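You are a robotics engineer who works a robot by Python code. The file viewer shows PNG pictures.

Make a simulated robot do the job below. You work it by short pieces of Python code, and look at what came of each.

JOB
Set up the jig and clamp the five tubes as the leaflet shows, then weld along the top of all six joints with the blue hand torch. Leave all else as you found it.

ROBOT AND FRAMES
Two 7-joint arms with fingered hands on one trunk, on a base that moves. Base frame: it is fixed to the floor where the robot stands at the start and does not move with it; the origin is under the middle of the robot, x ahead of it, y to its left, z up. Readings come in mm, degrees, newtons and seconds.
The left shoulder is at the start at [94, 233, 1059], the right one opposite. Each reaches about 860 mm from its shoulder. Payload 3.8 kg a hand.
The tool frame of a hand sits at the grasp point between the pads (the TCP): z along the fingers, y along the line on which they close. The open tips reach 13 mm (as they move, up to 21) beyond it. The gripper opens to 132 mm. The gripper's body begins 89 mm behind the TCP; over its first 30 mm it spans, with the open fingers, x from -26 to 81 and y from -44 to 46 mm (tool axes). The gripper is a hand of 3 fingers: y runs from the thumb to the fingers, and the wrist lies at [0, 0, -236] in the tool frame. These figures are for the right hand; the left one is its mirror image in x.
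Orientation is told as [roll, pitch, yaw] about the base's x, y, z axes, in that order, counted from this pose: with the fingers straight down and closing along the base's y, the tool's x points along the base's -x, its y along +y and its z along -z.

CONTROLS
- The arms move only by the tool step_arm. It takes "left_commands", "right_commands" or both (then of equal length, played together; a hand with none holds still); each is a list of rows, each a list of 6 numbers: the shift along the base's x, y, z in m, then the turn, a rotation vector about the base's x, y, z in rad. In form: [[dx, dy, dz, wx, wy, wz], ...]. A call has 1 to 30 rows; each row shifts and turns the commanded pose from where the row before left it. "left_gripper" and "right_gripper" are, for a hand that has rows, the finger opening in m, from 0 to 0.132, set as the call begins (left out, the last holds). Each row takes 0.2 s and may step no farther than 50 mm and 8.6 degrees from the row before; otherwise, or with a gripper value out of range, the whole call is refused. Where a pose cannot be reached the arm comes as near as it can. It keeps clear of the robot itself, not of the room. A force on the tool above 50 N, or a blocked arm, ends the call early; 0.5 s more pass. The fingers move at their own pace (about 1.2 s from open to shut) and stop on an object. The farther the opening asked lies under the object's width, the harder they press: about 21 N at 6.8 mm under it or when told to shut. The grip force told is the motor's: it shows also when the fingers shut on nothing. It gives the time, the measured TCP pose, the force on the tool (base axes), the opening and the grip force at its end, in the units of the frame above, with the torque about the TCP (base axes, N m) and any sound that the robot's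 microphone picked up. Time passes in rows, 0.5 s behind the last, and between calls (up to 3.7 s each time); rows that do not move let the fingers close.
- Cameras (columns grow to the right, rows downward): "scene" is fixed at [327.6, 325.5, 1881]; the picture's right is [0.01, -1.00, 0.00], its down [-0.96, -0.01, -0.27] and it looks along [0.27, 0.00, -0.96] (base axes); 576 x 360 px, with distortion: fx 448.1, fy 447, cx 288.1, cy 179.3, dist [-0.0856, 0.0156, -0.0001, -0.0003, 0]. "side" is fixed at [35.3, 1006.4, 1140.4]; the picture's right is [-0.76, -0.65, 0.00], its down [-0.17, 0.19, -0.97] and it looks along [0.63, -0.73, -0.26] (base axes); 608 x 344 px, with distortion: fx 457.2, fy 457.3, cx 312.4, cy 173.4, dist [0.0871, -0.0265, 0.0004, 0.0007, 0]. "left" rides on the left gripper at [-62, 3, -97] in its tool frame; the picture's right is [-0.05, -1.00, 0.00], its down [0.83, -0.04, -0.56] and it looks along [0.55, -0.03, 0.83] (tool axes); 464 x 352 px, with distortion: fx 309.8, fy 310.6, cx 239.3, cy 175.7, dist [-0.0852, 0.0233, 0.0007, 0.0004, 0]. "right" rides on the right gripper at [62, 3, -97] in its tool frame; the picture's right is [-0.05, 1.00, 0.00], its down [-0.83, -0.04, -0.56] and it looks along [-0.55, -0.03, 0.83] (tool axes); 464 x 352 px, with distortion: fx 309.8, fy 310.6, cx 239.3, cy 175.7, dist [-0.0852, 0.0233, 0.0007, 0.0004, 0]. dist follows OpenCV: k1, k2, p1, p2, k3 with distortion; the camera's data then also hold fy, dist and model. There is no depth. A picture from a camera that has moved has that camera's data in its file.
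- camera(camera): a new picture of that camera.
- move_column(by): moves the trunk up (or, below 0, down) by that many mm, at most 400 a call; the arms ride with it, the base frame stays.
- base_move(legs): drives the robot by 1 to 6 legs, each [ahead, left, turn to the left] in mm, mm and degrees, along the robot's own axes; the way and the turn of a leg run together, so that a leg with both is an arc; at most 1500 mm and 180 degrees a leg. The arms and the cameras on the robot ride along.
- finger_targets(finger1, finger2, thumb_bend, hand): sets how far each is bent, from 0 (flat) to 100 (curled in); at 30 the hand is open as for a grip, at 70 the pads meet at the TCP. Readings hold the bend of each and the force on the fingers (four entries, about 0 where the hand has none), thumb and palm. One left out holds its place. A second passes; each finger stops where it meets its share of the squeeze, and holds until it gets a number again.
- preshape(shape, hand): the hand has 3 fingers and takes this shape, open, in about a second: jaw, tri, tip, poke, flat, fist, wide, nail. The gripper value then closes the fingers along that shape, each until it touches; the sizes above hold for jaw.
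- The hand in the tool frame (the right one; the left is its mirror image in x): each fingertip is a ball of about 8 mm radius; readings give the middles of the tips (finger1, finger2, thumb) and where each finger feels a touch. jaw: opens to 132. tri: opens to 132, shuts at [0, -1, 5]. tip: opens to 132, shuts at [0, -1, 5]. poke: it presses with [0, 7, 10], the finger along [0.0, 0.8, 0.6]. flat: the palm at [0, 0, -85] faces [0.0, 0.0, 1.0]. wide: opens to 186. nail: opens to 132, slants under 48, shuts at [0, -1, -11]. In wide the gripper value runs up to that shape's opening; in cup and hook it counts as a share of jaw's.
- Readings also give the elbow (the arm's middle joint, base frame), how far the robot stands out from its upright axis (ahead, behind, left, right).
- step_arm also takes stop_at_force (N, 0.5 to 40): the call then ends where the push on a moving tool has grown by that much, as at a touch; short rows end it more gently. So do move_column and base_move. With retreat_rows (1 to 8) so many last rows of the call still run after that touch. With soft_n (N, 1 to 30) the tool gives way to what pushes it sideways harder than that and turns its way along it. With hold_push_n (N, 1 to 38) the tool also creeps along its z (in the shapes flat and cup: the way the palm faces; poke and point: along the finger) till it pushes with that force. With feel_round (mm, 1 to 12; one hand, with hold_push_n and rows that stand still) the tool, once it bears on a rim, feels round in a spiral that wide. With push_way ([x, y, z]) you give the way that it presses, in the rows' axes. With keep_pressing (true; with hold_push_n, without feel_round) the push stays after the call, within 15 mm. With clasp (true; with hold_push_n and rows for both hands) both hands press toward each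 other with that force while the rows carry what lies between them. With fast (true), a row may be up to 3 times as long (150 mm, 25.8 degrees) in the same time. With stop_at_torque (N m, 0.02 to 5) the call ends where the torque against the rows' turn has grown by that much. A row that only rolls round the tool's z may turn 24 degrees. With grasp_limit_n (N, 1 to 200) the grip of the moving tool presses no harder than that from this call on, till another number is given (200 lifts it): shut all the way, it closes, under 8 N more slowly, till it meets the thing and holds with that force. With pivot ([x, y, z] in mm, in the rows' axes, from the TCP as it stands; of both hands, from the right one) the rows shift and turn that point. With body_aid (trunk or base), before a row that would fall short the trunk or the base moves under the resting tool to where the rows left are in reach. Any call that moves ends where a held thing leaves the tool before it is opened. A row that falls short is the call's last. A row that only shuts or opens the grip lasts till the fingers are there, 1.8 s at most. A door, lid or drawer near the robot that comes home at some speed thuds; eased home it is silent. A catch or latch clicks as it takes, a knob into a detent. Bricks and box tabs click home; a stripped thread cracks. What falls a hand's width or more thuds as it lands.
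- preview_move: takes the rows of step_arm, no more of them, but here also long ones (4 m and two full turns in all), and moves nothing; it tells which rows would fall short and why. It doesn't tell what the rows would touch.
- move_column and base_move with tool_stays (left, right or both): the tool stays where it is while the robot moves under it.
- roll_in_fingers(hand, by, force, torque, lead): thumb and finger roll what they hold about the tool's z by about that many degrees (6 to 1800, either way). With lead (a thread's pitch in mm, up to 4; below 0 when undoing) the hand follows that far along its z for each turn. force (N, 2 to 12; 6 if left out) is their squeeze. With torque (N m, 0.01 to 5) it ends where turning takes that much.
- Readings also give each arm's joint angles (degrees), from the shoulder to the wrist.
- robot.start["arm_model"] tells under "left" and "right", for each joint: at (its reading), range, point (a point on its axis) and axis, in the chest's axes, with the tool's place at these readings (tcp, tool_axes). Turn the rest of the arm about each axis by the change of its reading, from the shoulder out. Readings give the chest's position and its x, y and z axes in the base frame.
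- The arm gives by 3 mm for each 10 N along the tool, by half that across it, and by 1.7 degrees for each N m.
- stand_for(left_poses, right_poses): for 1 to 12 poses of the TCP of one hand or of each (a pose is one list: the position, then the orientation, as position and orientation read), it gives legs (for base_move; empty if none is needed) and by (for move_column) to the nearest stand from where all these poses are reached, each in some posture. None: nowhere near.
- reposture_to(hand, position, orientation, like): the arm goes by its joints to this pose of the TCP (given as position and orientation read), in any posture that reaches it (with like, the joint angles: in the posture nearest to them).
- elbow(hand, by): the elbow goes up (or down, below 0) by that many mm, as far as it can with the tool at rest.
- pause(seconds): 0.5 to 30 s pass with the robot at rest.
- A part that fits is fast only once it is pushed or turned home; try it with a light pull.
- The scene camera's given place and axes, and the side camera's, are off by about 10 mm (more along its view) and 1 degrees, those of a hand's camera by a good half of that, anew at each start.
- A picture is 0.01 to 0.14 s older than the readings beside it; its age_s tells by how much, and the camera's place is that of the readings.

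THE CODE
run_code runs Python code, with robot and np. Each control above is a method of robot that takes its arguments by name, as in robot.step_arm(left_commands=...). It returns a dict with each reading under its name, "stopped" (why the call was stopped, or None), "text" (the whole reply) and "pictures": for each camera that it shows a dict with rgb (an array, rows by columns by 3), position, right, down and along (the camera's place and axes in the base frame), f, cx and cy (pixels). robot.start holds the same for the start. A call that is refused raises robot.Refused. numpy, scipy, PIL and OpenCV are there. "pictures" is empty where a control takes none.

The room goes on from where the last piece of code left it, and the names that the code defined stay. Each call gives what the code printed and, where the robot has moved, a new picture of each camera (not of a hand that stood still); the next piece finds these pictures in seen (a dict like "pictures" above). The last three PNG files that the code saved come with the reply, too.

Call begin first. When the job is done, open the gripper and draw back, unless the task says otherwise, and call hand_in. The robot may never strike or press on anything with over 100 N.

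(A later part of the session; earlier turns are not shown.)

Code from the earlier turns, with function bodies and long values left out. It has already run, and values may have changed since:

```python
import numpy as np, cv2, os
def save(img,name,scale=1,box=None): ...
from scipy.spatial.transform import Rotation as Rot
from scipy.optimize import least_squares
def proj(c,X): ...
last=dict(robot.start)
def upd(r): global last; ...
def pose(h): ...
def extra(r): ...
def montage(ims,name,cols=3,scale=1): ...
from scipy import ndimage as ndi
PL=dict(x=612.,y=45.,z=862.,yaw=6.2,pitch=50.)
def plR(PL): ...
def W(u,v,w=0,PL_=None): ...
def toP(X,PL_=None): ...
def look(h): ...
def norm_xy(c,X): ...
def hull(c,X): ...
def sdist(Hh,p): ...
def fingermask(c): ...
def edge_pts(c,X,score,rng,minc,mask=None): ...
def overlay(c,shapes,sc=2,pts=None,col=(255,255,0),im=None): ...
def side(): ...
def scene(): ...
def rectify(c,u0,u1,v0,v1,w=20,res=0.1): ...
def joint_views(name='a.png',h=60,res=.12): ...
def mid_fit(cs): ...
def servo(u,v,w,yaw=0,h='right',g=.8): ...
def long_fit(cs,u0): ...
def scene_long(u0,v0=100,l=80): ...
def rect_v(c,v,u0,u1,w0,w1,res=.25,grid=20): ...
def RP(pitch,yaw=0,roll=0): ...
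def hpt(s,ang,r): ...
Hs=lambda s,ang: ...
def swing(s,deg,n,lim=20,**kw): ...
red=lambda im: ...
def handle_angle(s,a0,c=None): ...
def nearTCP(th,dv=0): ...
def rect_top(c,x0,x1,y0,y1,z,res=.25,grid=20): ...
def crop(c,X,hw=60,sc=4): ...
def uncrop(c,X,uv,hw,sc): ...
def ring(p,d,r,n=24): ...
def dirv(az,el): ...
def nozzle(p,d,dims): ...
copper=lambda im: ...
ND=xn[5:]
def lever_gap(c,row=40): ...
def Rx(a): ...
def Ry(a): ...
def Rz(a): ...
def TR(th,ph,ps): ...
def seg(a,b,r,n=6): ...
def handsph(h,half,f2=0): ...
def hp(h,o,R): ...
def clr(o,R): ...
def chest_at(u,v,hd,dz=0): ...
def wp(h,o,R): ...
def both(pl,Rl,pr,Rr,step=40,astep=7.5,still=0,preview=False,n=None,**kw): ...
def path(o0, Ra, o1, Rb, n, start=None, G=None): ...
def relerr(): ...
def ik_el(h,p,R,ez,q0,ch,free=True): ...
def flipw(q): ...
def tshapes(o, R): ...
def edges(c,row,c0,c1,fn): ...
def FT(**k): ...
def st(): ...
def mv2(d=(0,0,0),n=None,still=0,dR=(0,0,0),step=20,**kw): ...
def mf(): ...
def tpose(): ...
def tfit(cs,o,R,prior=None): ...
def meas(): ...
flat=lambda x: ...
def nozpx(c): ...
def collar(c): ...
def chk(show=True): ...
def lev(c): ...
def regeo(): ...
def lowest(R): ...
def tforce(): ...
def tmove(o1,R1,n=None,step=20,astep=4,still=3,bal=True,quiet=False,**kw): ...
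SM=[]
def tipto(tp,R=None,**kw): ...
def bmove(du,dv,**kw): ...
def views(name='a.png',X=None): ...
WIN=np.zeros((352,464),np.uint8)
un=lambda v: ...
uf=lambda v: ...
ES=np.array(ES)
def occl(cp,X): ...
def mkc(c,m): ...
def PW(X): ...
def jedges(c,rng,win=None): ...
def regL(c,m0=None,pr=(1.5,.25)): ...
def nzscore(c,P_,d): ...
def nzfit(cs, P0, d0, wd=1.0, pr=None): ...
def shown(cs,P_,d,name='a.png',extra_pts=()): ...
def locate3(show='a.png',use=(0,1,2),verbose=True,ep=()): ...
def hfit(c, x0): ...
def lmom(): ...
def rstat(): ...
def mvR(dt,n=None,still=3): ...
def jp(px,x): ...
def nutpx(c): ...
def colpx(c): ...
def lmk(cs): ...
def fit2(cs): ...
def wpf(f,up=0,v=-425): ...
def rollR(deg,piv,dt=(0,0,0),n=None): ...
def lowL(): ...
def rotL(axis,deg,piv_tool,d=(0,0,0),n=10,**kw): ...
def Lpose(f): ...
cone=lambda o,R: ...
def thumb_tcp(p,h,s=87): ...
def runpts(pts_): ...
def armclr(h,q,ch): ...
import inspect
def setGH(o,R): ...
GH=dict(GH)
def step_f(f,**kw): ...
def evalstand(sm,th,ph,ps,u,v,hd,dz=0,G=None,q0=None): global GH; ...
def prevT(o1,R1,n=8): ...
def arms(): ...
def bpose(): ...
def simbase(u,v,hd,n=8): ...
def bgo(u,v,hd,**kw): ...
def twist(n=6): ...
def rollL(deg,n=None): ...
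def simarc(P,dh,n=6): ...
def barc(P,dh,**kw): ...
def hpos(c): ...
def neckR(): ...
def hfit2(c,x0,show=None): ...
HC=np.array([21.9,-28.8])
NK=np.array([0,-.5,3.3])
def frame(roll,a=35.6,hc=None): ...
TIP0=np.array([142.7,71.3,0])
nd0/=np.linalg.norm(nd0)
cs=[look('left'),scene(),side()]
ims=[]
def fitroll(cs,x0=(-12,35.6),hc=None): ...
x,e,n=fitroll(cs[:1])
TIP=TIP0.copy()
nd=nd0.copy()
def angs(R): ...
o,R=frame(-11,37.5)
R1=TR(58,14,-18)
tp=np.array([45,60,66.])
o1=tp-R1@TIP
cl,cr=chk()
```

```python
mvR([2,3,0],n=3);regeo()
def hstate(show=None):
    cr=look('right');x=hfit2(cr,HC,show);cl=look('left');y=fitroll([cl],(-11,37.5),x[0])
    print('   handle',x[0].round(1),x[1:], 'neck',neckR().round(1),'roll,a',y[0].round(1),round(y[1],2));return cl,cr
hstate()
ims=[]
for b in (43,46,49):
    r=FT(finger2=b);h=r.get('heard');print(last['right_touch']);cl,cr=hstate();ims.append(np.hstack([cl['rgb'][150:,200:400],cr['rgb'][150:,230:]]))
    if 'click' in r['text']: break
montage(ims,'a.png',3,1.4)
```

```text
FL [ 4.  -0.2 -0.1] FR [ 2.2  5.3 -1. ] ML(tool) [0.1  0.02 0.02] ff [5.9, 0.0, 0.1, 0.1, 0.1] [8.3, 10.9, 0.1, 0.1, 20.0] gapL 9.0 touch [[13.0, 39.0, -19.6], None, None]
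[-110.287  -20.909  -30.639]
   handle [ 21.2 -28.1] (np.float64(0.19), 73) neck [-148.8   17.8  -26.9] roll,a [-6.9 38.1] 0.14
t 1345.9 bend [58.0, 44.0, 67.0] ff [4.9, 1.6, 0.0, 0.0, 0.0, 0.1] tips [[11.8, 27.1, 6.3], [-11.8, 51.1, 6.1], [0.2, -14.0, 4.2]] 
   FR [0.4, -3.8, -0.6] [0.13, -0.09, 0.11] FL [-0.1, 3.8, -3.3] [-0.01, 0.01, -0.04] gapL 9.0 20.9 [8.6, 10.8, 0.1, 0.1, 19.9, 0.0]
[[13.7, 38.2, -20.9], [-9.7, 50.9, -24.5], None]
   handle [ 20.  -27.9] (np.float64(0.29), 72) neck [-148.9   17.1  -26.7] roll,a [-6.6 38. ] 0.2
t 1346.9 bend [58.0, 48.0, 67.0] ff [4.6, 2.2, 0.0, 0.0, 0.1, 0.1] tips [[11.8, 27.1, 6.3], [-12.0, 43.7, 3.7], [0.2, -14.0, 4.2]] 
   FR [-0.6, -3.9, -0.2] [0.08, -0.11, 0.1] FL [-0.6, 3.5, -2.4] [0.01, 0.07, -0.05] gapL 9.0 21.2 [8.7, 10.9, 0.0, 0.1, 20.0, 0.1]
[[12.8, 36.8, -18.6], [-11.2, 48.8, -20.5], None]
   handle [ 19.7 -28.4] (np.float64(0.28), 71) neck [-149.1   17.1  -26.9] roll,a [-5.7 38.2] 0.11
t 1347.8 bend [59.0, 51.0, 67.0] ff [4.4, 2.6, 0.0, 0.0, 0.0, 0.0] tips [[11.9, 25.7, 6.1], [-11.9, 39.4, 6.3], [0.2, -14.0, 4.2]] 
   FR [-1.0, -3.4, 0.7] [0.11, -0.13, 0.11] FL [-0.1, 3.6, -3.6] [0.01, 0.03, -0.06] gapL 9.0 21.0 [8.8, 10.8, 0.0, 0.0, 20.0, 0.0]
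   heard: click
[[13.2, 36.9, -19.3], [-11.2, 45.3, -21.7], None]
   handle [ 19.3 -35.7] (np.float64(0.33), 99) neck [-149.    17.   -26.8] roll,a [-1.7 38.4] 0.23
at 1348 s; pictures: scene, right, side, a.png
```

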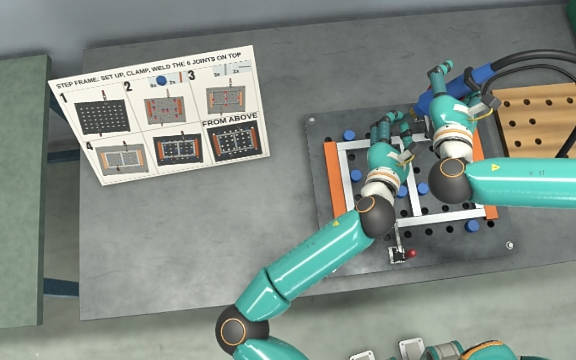

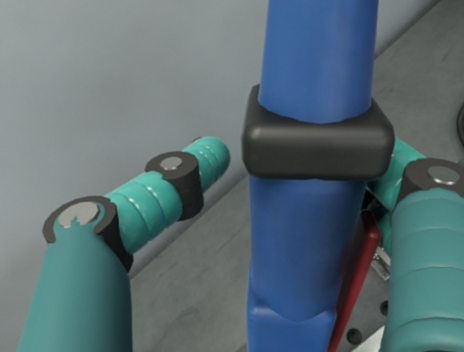

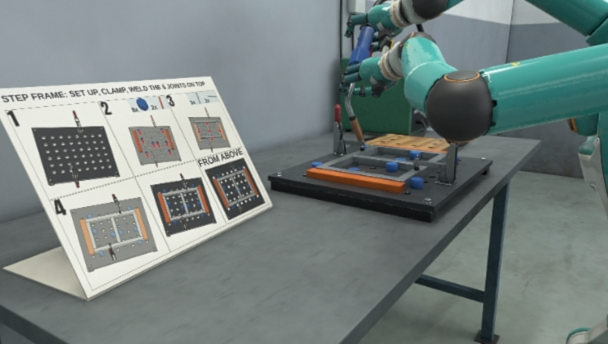

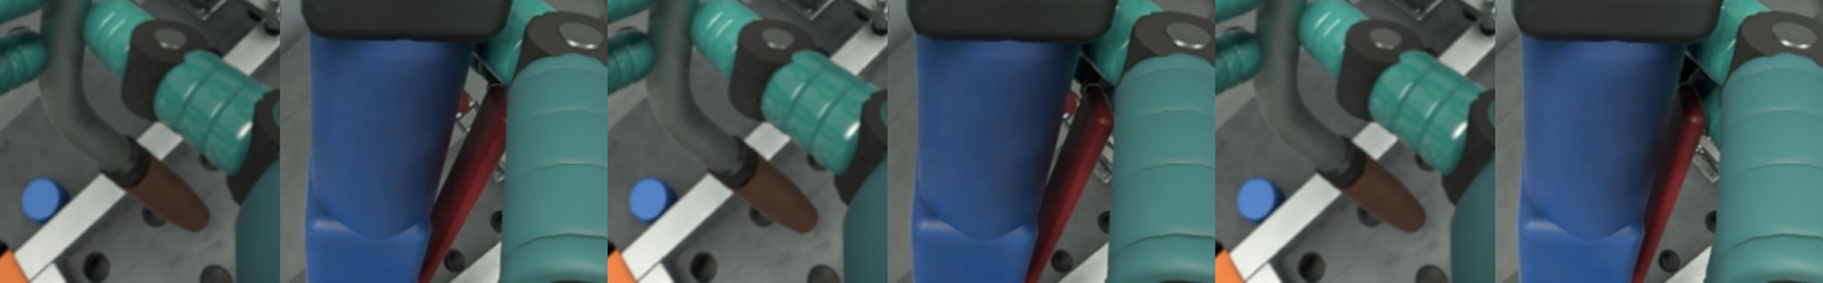

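```python
def zoomtip(name='a.png',use=(0,2),hw=(30,15,15),tp=None,sh=True):
    o_,R_=tpose();tp=o_+R_@TIP if tp is None else tp;cs=[look('left'),scene(),side()];ims=[]
    for i in use:
        c=cs[i];h=hw[i];sc=480//(2*h);u=proj(c,W(*tp)).astype(int);H,Wd=c['rgb'].shape[:2];u=np.clip(u,h,[Wd-h,H-h])
        im=overlay(c,[],sc,pts=[W(*tp)] if sh else None);ims.append(im[sc*(u[1]-h):sc*(u[1]+h),sc*(u[0]-h):sc*(u[0]+h)])
    if name: montage(ims,name,len(ims))
    return ims
a=zoomtip(None)
r=FT(finger2=38);upd(robot.pause(seconds=.5));rstat();hstate();b=zoomtip(None)
montage(a+b,'a.png',4)
```

```text
t 1349.0 bend [58.0, 38.0, 67.0] ff [6.1, 0.0, 0.1, 0.0, 0.0, 0.1] tips [[12.5, 27.1, 6.8], [-12.3, 60.9, 5.1], [0.2, -14.0, 4.2]] 
   FR [0.5, -2.3, -2.6] [0.14, -0.11, 0.1] FL [-0.3, 3.6, -3.4] [0.01, 0.05, -0.09] gapL 8.9 21.3 [8.4, 10.9, 0.1, 0.1, 20.0, 0.0]
FL [ 4.5 -0.5 -0.3] FR [ 2.1  5.1 -1.3] ML(tool) [0.11 0.01 0.05] ff [6.1, 0.0, 0.1, 0.0, 0.1] [8.4, 10.9, 0.1, 0.1, 20.1] gapL 8.9 touch [[13.0, 37.5, -20.0], None, None]
   handle [ 20.5 -27.9] (np.float64(0.28), 79) neck [-148.9   17.7  -26.8] roll,a [-5.9 38.1] 0.17
at 1350 s; pictures: scene, side, a.png
```

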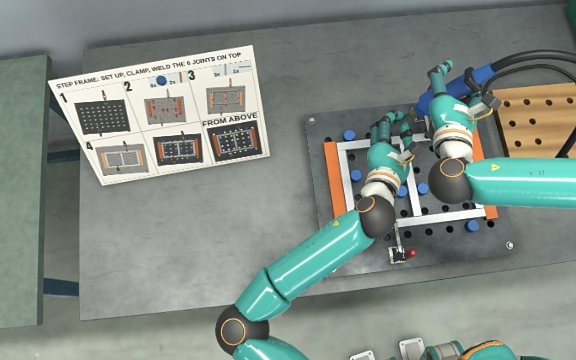

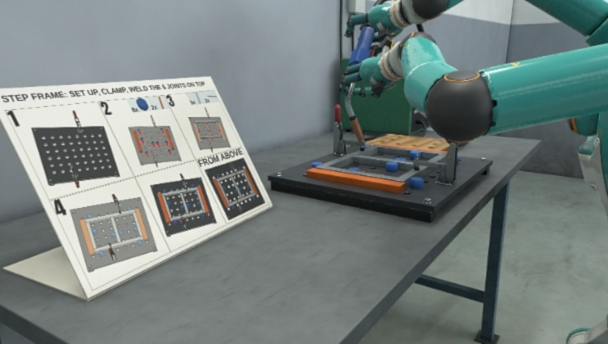

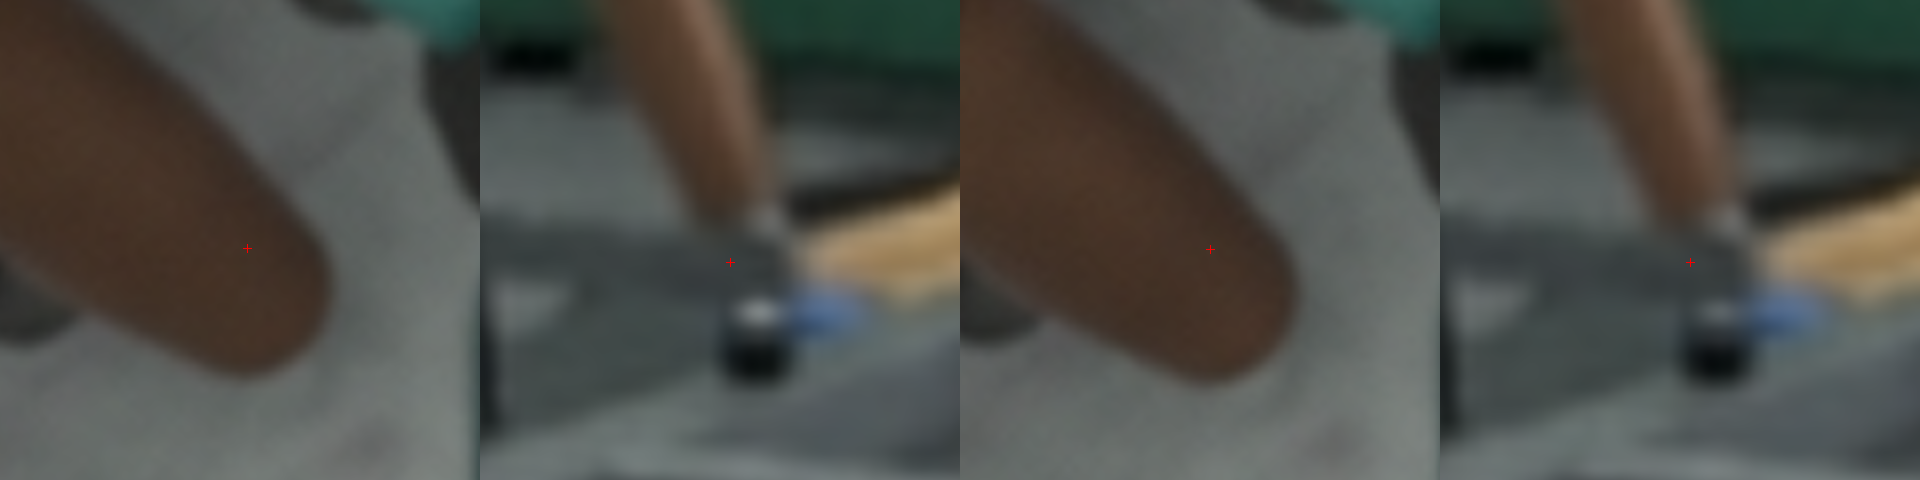

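```python
HC=np.array([20.5,-27.9])
rollR(-9,HC,dt=(0,0,-2));twist(5)
cr=look('right');HC=hfit2(cr,[20,-26])[0];hstate('b.png')
x,e,n=fitroll([look('left'),side()],(-6,38));print(x,e,n)
o,R=frame(*x);setGH(o,R);print(angs(R),o+R@TIP,GH);rstat();arms()
```

```text
FL [ 4.4 -0.8 -0.4] FR [ 1.9  5.5 -0.7] ML(tool) [0.08 0.   0.01] ff [6.1, 0.0, 0.0, 0.0, 0.0] [8.4, 10.9, 0.0, 0.0, 19.8] gapL 8.9 touch [[13.7, 38.0, -17.9], None, None]
twist L,R [0.06  0.037] sum 0.097 +- 0.009
   handle [ 20.4 -25.4] (np.float64(0.28), 68) neck [-147.5   17.6  -24.7] roll,a [-6.8 37.9] 0.13
[-6.891 37.83 ] 0.12290688405740785 [59, 18]
[ 59.   17.1 -21.4] [37.102 60.75  68.014] {'left': (array([37.797, -0.892,  3.216]), array([[ 1.   ,  0.021,  0.013],
       [ 0.019, -0.993,  0.12 ],
       [ 0.016, -0.12 , -0.993]])), 'right': (array([-109.266,  -25.121,  -20.69 ]), array([[-1.   , -0.016,  0.004],
       [-0.016,  0.979, -0.204],
       [-0.   , -0.204, -0.979]]))}
FL [ 4.3 -0.5  0. ] FR [ 1.8  5.4 -2.2] ML(tool) [ 0.09 -0.03 -0.02] ff [6.1, 0.1, 0.0, 0.0, 0.1] [8.4, 11.0, 0.1, 0.1, 19.9] gapL 8.9 touch [[13.2, 38.2, -17.5], None, None]
   qL [82.4, 55.7, -47.4, 111.9, 38.0, -49.9, 109.6] qR [146.4, 35.8, -111.5, 94.4, 48.8, -84.9, -123.2] armclr [108, 182] elbows [-283.  396.  207.] [-196. -241.  469.] clr [113. 144. 119.]
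at 1354 s; pictures: scene, right, side, b.png
```

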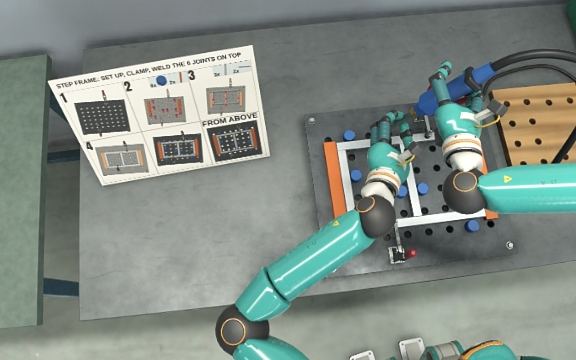

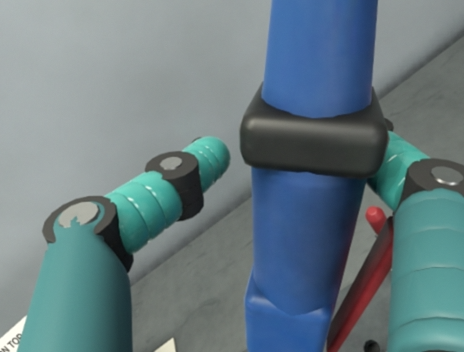

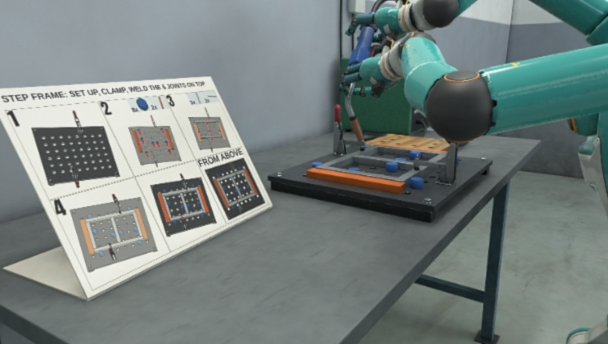

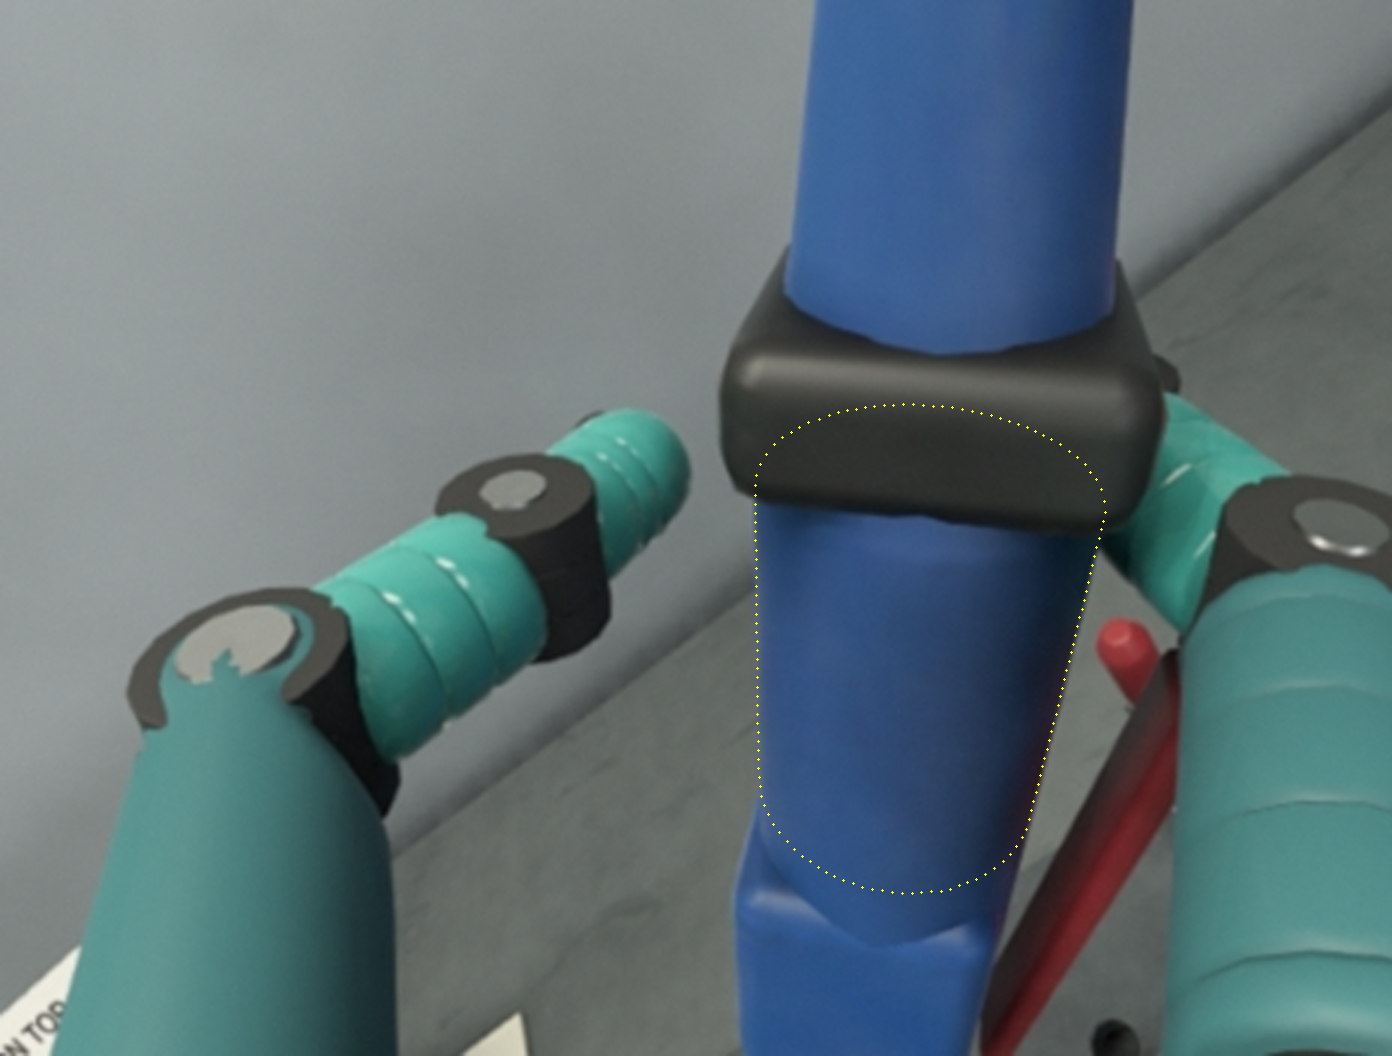

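```python
def base_to_tip(tu,tv,hd=None):
    o,R=tpose();tp=o+R@TIP;b=bpose();u,v=b[0]+tu-tp[0],b[1]+tv-tp[1]
    m=simbase(u,v,b[2],n=6)
    if m<12 or u>-470: print('NOT MOVED',u);return
    return bgo(u,v,b[2])
base_to_tip(88,9)
o,R=tpose();RWd=R.copy();tipto([90,9,45],RWd,step=6);arms()
cs=[look('left'),scene(),side()]
save(np.hstack([cs[0]['rgb'],(cs[0]['rgb']*(.35+.65*WIN[...,None])).astype(np.uint8)]),'a.png',2)
print(locate3.m)
```

```text
min clr L,R,torch,armL,armR [ 72. 132.  56. 106. 188.] tip end [88.  9. 68.]
base [-502.9 -109.3    7.5] None  tip [87.8 10.6 67.9] FL [ 3.5 -0.7 -0.6] FR [ 2.5  4.3 -1.1] sum [-0.4  0.2 -7.2] [6.0, 0.0, 0.1, 0.0, 0.0] [8.2, 10.5, 0.0, 0.0, 19.5]
o [128.4 -21.4 197. ] tip [89.5  7.5 45. ] rel [-0.1  0.2 -1.1] FL [ 3.8 -0.1 -0.6] FR [ 2.2  4.5 -1.4] sum [-0.4 -0.6 -7.7] None  [5.6, 0.0, 0.0, 0.0, 0.0] [8.2, 10.3, 0.0, 0.0, 19.5]
   qL [79.7, 54.3, -47.8, 111.1, 35.0, -48.3, 109.6] qR [144.3, 35.2, -112.4, 95.4, 46.7, -85.4, -120.2] armclr [95, 206] elbows [-234.  346.  191.] [-139. -290.  462.] clr [ 60. 111.  52.]
[ 1.   0.   2.  -0.3 -0.1  0.1]
at 1358 s; pictures: scene, right, left, side, a.png
```

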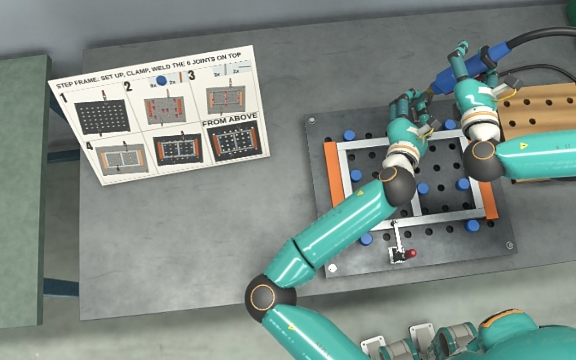

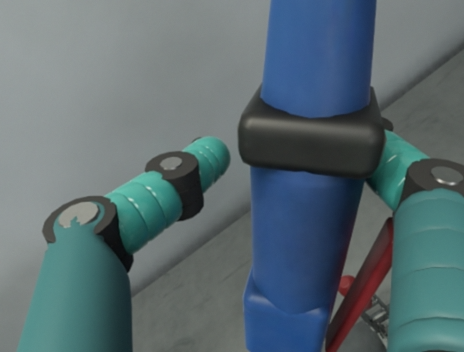

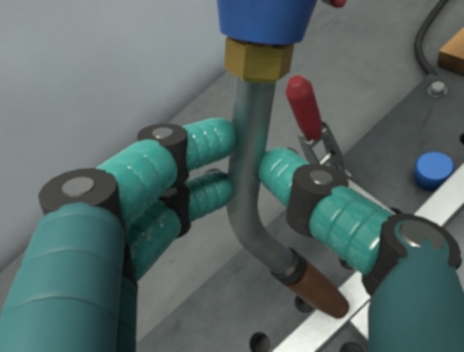

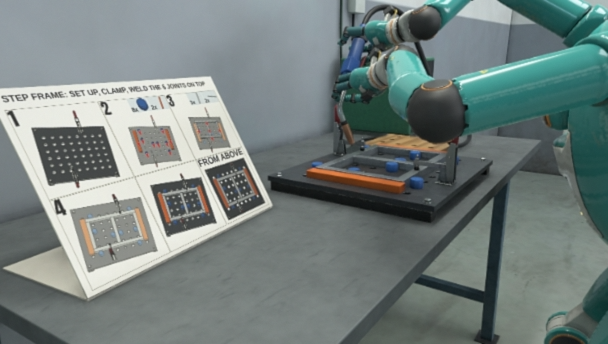

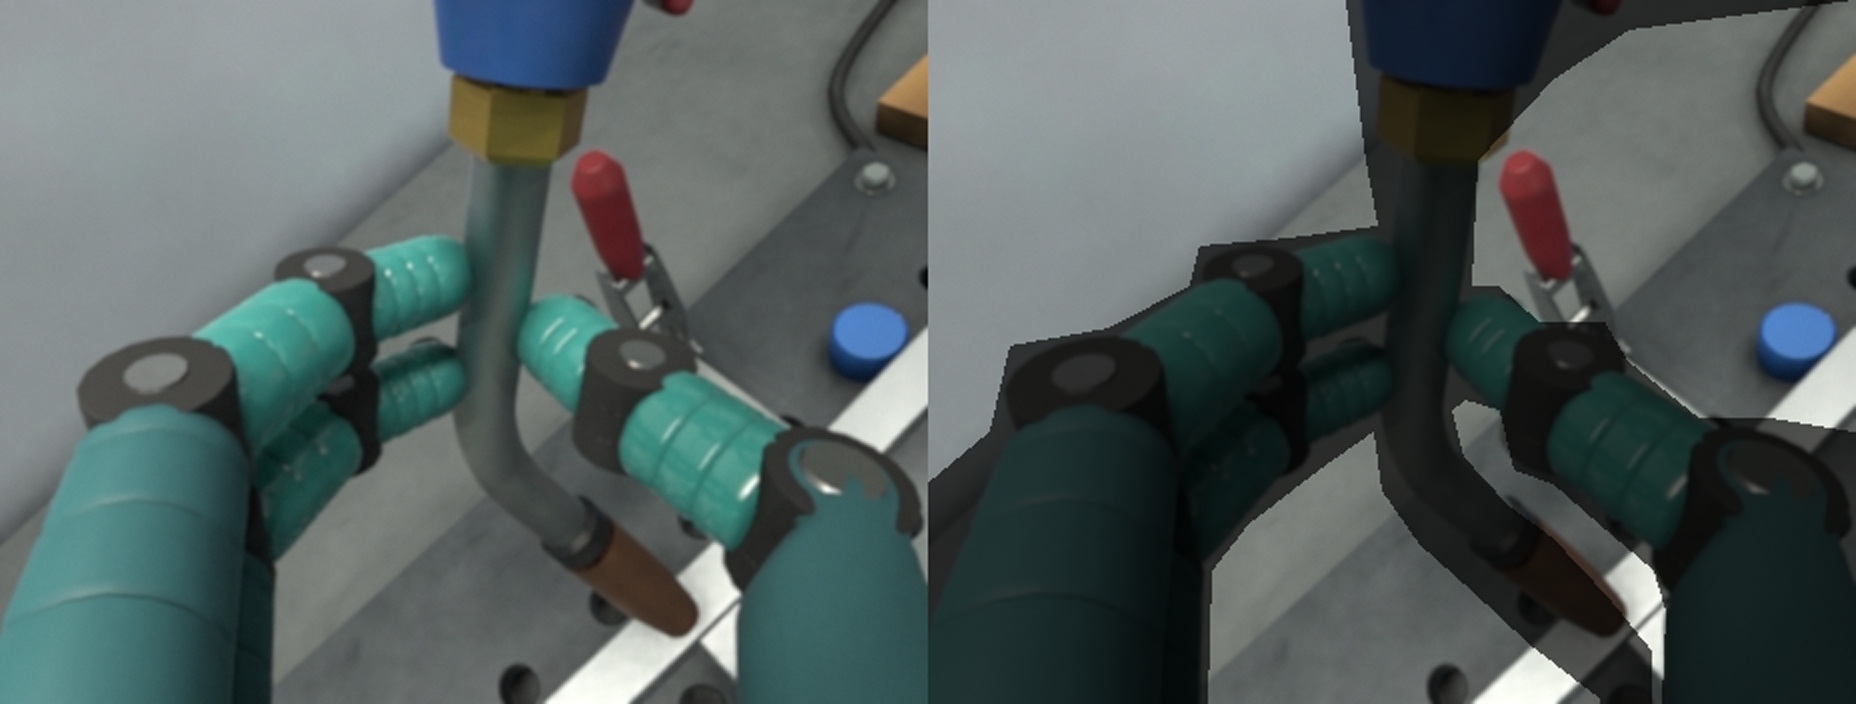

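```python
WIN0=WIN.copy()
def mkwin(c):
    w=WIN0.copy().astype(np.uint8);cv2.fillPoly(w,[np.array([[285,288],[300,250],[356,285],[364,300],[364,351],[300,351]],np.int32)],1)
    o,R=tpose();X=PW(nozzle(o+R@(TIP-8*nd),R@nd,ND));X=np.vstack([X,PW(ring(o+R@(TIP-70*nd),R@nd,8))])
    m=np.zeros_like(w);cv2.fillPoly(m,[cv2.convexHull(proj(c,X).astype(np.float32)).round().astype(np.int32)],1)
    return (w>0)&~ndi.binary_dilation(m>0,iterations=4)&~fingermask(c)
def seampts(i,n=3): return [np.array([SM[i][0],SM[i][1]+dv,20.]) for dv in np.linspace(-9.8,9.8,n)]
def loc(i,use=(0,2),show='a.png'):
    global WIN
    WIN=mkwin(look('left'));tp,d=locate3(None,use=use)
    if show:
        cs=locate3.cs;ims=[]
        for k in use:
            c=cs[k];sc,hw=(6,45) if k==0 else (15,18)
            u=proj(c,PW(tp-d*6)).astype(int);H,Wd=c['rgb'].shape[:2];u=np.clip(u,hw,[Wd-hw,H-hw])
            im=overlay(c,[PW(nozzle(tp-8*d,d,ND))],sc,pts=[PW(tp)])
            for X in seampts(i): q=(proj(c,PW(X))+.5)*sc-.5;cv2.circle(im,(int(q[0]),int(q[1])),2,(0,0,255),-1)
            if k==0 and hasattr(regL,'U'):
                for q in (regL.U+.5)*sc-.5: cv2.circle(im,(int(q[0]),int(q[1])),1,(0,200,0),-1)
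            ims.append(im[sc*(u[1]-hw):sc*(u[1]+hw),sc*(u[0]-hw):sc*(u[0]+hw)])
        montage(ims,show,len(ims))
    return tp,d
for k in range(2): tp,d=loc(4)
```

```text
wire [91.7  7.7 41.6] d [-0.36  -0.094 -0.928] vs model [ 2.2  0.2 -3.5] in cam [ 69.4  90.1 201.5] reg [-0.2  0.5 12.1 -0.4  0.1  0.4] 66 0.14 [(59, 0.14, 1.02), (15, 0.24, 0.58)]
wire [91.8  7.9 41.6] d [-0.36  -0.095 -0.928] vs model [ 2.3  0.4 -3.5] in cam [ 69.2  89.7 200.8] reg [ 0.1  0.7 11.3 -0.4  0.1  0.3] 67 0.17 [(60, 0.15, 1.01), (14, 0.2, 0.5)]
at 1358 s; pictures: a.png
```

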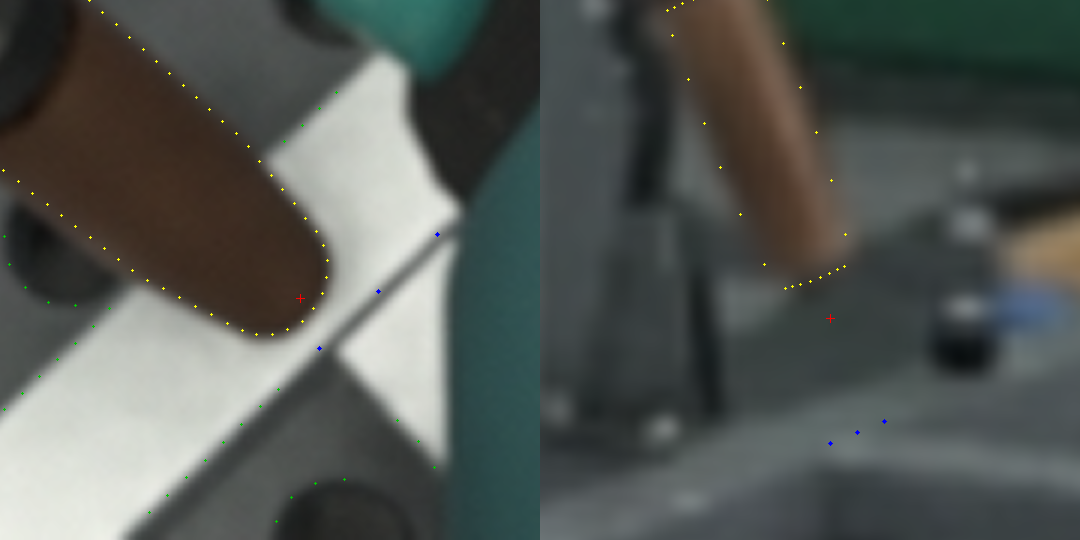

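```python
c=look('left')
def edgeov(c,i,sc=8,hw=(60,45),extra=()):
    u=proj(c,W(*SM[i],20)).astype(int);H,Wd=c['rgb'].shape[:2];u=np.clip(u,hw,[Wd-hw[0],H-hw[1]])
    im=cv2.resize(c['rgb'],None,fx=sc,fy=sc,interpolation=cv2.INTER_CUBIC)
    for q in (proj(c,PW(ES[:,:3]))+.5)*sc-.5:
        if np.abs(q).max()<1e4: cv2.circle(im,(int(q[0]),int(q[1])),2,(255,0,255),-1)
    for q in (proj(c,PW(seampts(i,5)))+.5)*sc-.5: cv2.circle(im,(int(q[0]),int(q[1])),2,(0,0,255),-1)
    for X in extra: q=(proj(c,PW(X))+.5)*sc-.5;cv2.drawMarker(im,(int(q[0]),int(q[1])),(255,0,0),cv2.MARKER_CROSS,11,1)
    return im[sc*(u[1]-hw[1]):sc*(u[1]+hw[1]),sc*(u[0]-hw[0]):sc*(u[0]+hw[0])]
montage([edgeov(c,4),edgeov(mkc(c,locate3.m),4)],'a.png',2)
print(ES.shape,np.unique(ES[:,2]),ES[:5])
```

```text
(1174, 6) [ 0. 20.] [[-108.162 -157.      20.      -1.       0.       0.   ]
 [ 110.688 -157.      20.       1.       0.       0.   ]
 [-108.176 -154.      20.      -1.       0.       0.   ]
 [ 110.674 -154.      20.       1.       0.       0.   ]
 [-108.19  -151.      20.      -1.       0.       0.   ]]
at 1358 s; pictures: a.png
```

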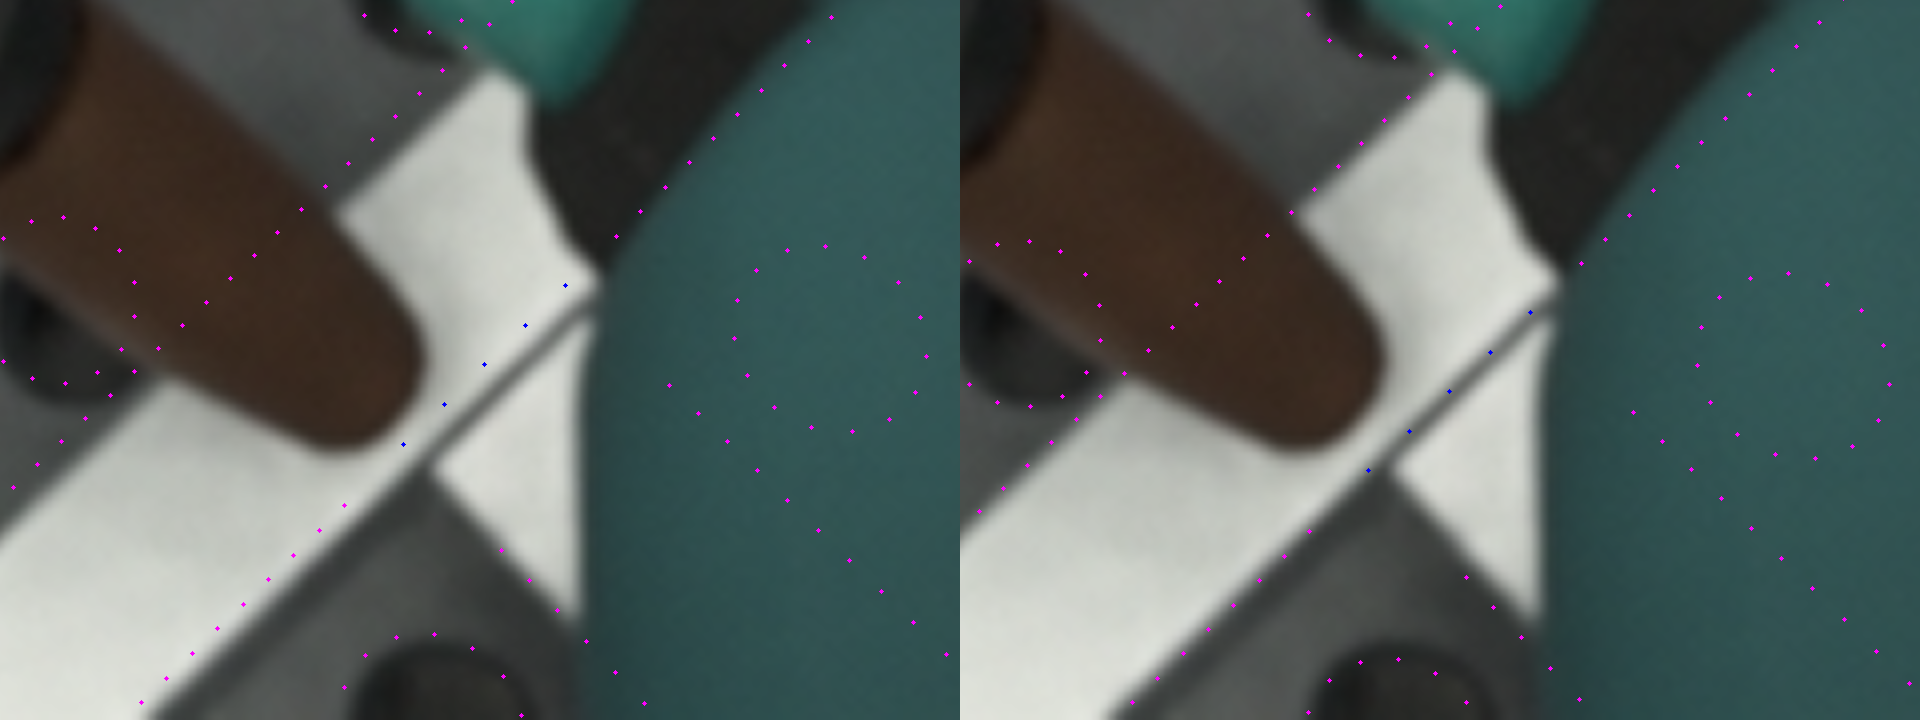

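```python
def regL2(c,m0=None,near=None,sg=(1.2,.35)):
    mm=np.array([0.5,0,1,-.3,-.1,.1]) if m0 is None else np.array(m0,float);m=mm.copy();ins=np.zeros(2);win=mkwin(c)
    for rng in(5,3,2):
        X,U,n=jedges(mkc(c,m),rng,win)
        if len(X)<8: return c,m,0,9
        top=toP(X)[:,2]>10
        wt=np.ones(len(X)) if near is None else 1/(1+(np.linalg.norm(toP(X)[:,:2]-near,axis=1)/70)**2)**.5
        def f(x):
            r=((proj(mkc(c,x[:6]),X)-U)*n).sum(1)-np.where(top,x[6],x[7])
            return np.r_[r/.6*wt,(x[:3]-mm[:3])/sg[0]*.7,(x[3:6]-mm[3:])/sg[1]*.7,x[6:]*1.]
        s=least_squares(lambda x:f(x),np.r_[m,ins],loss='soft_l1',f_scale=.7);m=s.x[:6];ins=s.x[6:]
    regL.U=U;regL2.r=s.fun[:len(X)]*.6/wt;regL2.ins=ins;regL2.X=toP(X);return mkc(c,m),m,len(X),np.median(np.abs(regL2.r))
cL,m,n,e=regL2(c,near=np.array(SM[4]));print(m,n,e,regL2.ins)
print(np.c_[regL2.X,regL2.r].round(1)[::3])
im=cv2.resize(c['rgb'],None,fx=4,fy=4,interpolation=cv2.INTER_CUBIC)
for q in (proj(cL,PW(ES[:,:3]))+.5)*4-.5:
    if np.abs(q).max()<1e4: cv2.circle(im,(int(q[0]),int(q[1])),1,(255,0,255),-1)
for q in (regL.U+.5)*4-.5: cv2.circle(im,(int(q[0]),int(q[1])),2,(0,255,0),-1)
save(im[500:,700:],'b.png',1.3);save(edgeov(cL,4),'a.png')
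```

```text
[ 0.036  0.325  3.551 -0.138 -0.27   0.36 ] 65 0.08323204095016223 [0.556 0.949]
[[ 110.6 -133.    20.     0.2]
 [ 110.5 -124.    20.     0.4]
 [ 110.5 -115.    20.    -0.1]
 [ 110.4 -106.    20.    -0.3]
 [  90.4 -103.    20.    -0.2]
 [ 110.4  -97.    20.    -0.1]
 [ 110.4  -88.    20.     0.1]
 [ 110.    -7.    20.    -0. ]
 [  89.9   20.    20.     0.1]
 [  89.8   26.    20.     0.1]
 [ 109.8   32.    20.     0.1]
 [  89.8   35.    20.     0.1]
 [ 109.8   41.    20.     0. ]
 [ 109.7   50.    20.    -0. ]
 [ 109.7   59.    20.    -0. ]
 [  79.     9.8   20.    -0.1]
 [ 130.4   80.9    0.    -0.3]
 [ 121.    68.1    0.     0.2]
 [ 130.4   69.1    0.    -0.3]
 [ 127.5   32.6    0.     0. ]
 [ 118.5   29.7    0.     0.2]
 [  80.4   19.1    0.     0.2]]
at 1358 s; pictures: b.png, a.png
```

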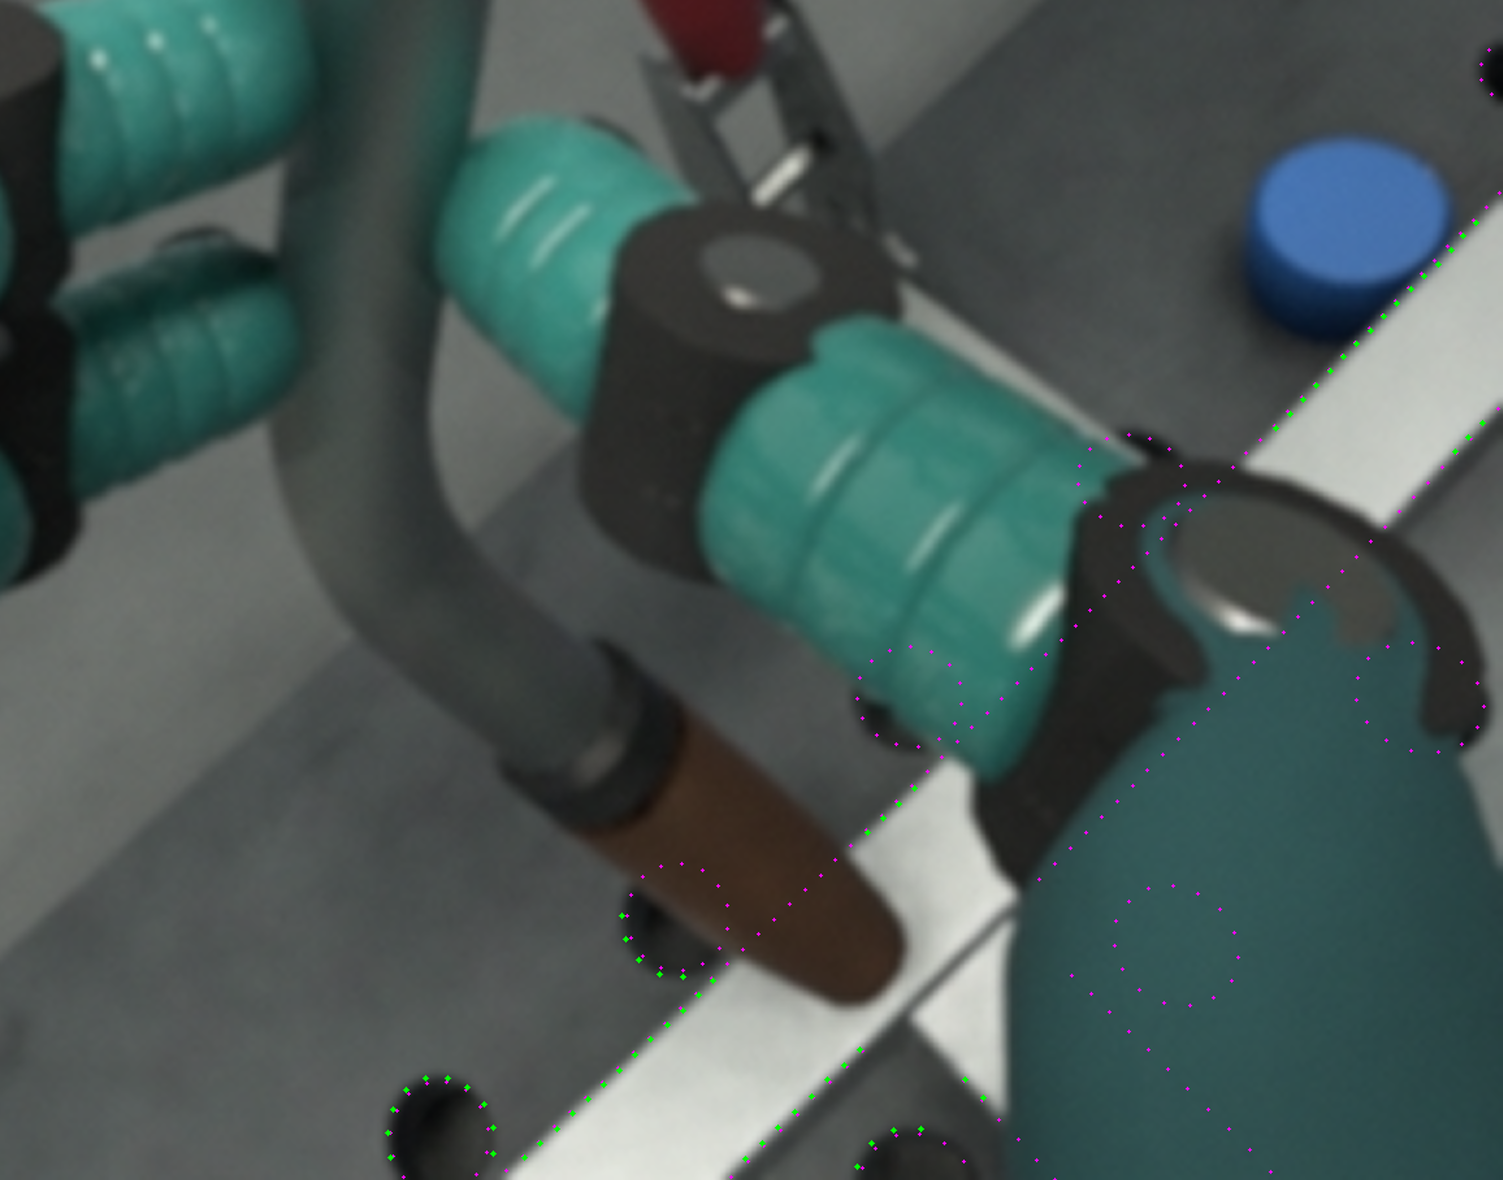

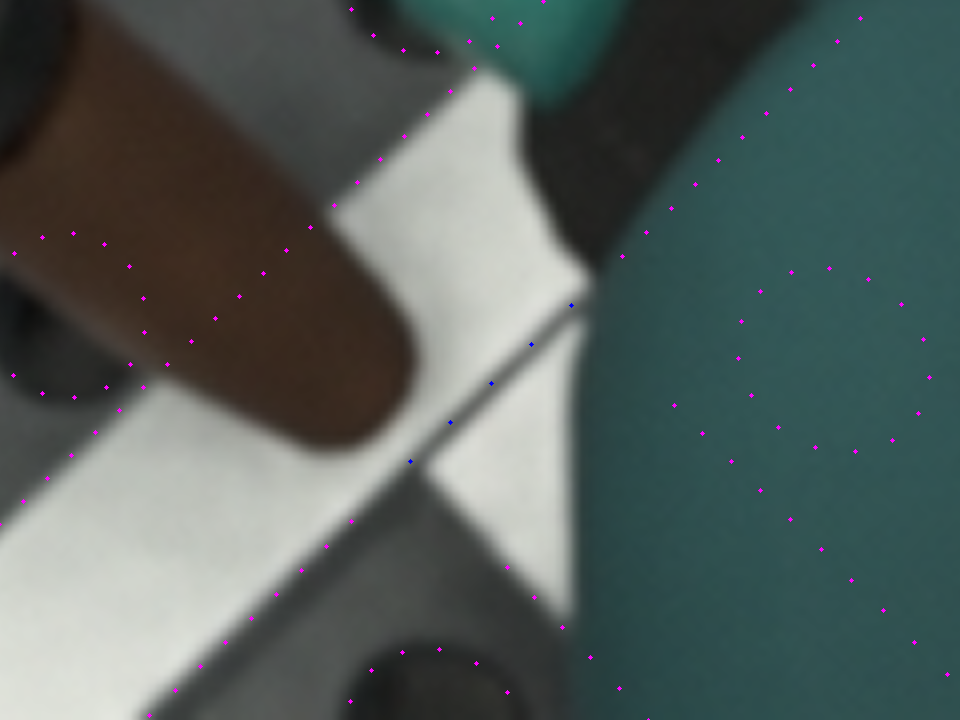

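```python
def loc2(i,show='a.png',verbose=True,use_side=True):
    o_,R_=tpose();d0=R_@nd;P0=o_+R_@TIP-8*d0
    c=look('left');cL,m,n,e=regL2(c,near=np.array(SM[i]));cs=[cL]+([side()] if use_side else [])
    P_,d=nzfit(cs,P0,d0,wd=3,pr=lambda P:(P-P0)*.25);tp=P_+8*d
    # where the line of sight through the wire tip meets the model's height
    cp=toP(cL['position']);tm=P0+8*d0;tq=cp+(tp-cp)*(tm[2]-cp[2])/(tp[2]-cp[2])
    if verbose: print('wire',tp.round(1),'at model height',tq.round(1),'model',tm.round(1),'dist',round(np.linalg.norm(tp-cp),1),'reg',m.round(1),n,round(e,2),nzfit.res)
    if show:
        ims=[]
        for k,c in enumerate(cs):
            sc,hw=(6,45) if k==0 else (15,18)
            u=proj(c,PW(tp-d*6)).astype(int);H,Wd=c['rgb'].shape[:2];u=np.clip(u,hw,[Wd-hw,H-hw])
            im=overlay(c,[PW(nozzle(tp-8*d,d,ND))],sc,pts=[PW(tp)])
            for X in seampts(i): q=(proj(c,PW(X))+.5)*sc-.5;cv2.circle(im,(int(q[0]),int(q[1])),2,(0,0,255),-1)
            ims.append(im[sc*(u[1]-hw):sc*(u[1]+hw),sc*(u[0]-hw):sc*(u[0]+hw)])
        montage(ims,show,len(ims))
    loc2.cp=cp;loc2.cs=cs;loc2.tq=tq;return tp,d
def tipm(): o,R=tpose();return o+R@TIP
def dmove(d,n=None,still=4,step=5,**kw):
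    return mv2(plR(PL)@np.array(d,float),n=n,still=still,step=step,**kw)
loc2(4,None)
dmove([0,-6,-16]);loc2(4);print(sum(mf()))
for k in range(6):
    dmove([0,0,-2],n=2,still=6);F=sum(mf());print(tipm().round(1),F.round(2),last['left_finger forces'][:5],last['right_finger forces'][:2],extra(last) if False else '')
    if F[2]>-6.3: break
loc2(4,'b.png')
```

```text
wire [91.7  8.5 41.9] at model height [91.1  8.5 45. ] model [89.5  7.5 45. ] dist 222.6 reg [ 0.1  0.3  3.6 -0.1 -0.3  0.4] 65 0.1 [(63, -0.0, 0.8), (15, 0.06, 0.59)]
wire [91.   2.5 26.3] at model height [90.4  2.6 29.5] model [89.4  2.  29.5] dist 221.3 reg [-1.1 -0.3  2.  -0.2 -0.3  0.4] 67 0.13 [(63, -0.18, 1.0), (13, -0.06, 0.43)]
[ 0.05 -0.53 -7.4 ]
[89.7  1.3 27.9] [-0.34 -0.41 -7.35] [8.3, 10.0, 0.0, 0.0, 19.5] [5.3, 0.1] 
[89.5  2.7 25.3] [-0.49 -0.15 -7.29] [8.2, 10.0, 0.0, 0.1, 19.5] [5.6, 0.0] 
[89.7  1.6 23.7] [-0.83  0.01 -7.51] [8.4, 10.0, 0.0, 0.0, 19.4] [5.4, 0.1] 
[89.9  1.9 21.2] [-0.54 -0.24 -6.98] [8.6, 9.7, 0.0, 0.0, 19.3] [5.6, 0.1] 
[89.2  1.6 18.7] [-0.57 -0.36 -7.11] [9.1, 9.6, 0.0, 0.0, 19.7] [5.4, 0.0] 
[90.4  2.  18.1] [-0.24 -0.3  -7.3 ] [9.0, 9.6, 0.0, 0.0, 19.8] [5.4, 0.1] 
wire [90.3  3.  13.7] at model height [89.5  3.1 18.1] model [90.4  2.  18.1] dist 222.7 reg [-0.5  0.2  2.5 -0.1 -0.1  0.4] 69 0.14 [(62, -0.03, 0.9), (14, -0.01, 0.5)]
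at 1370 s; pictures: scene, right, left, side, a.png, b.png
```

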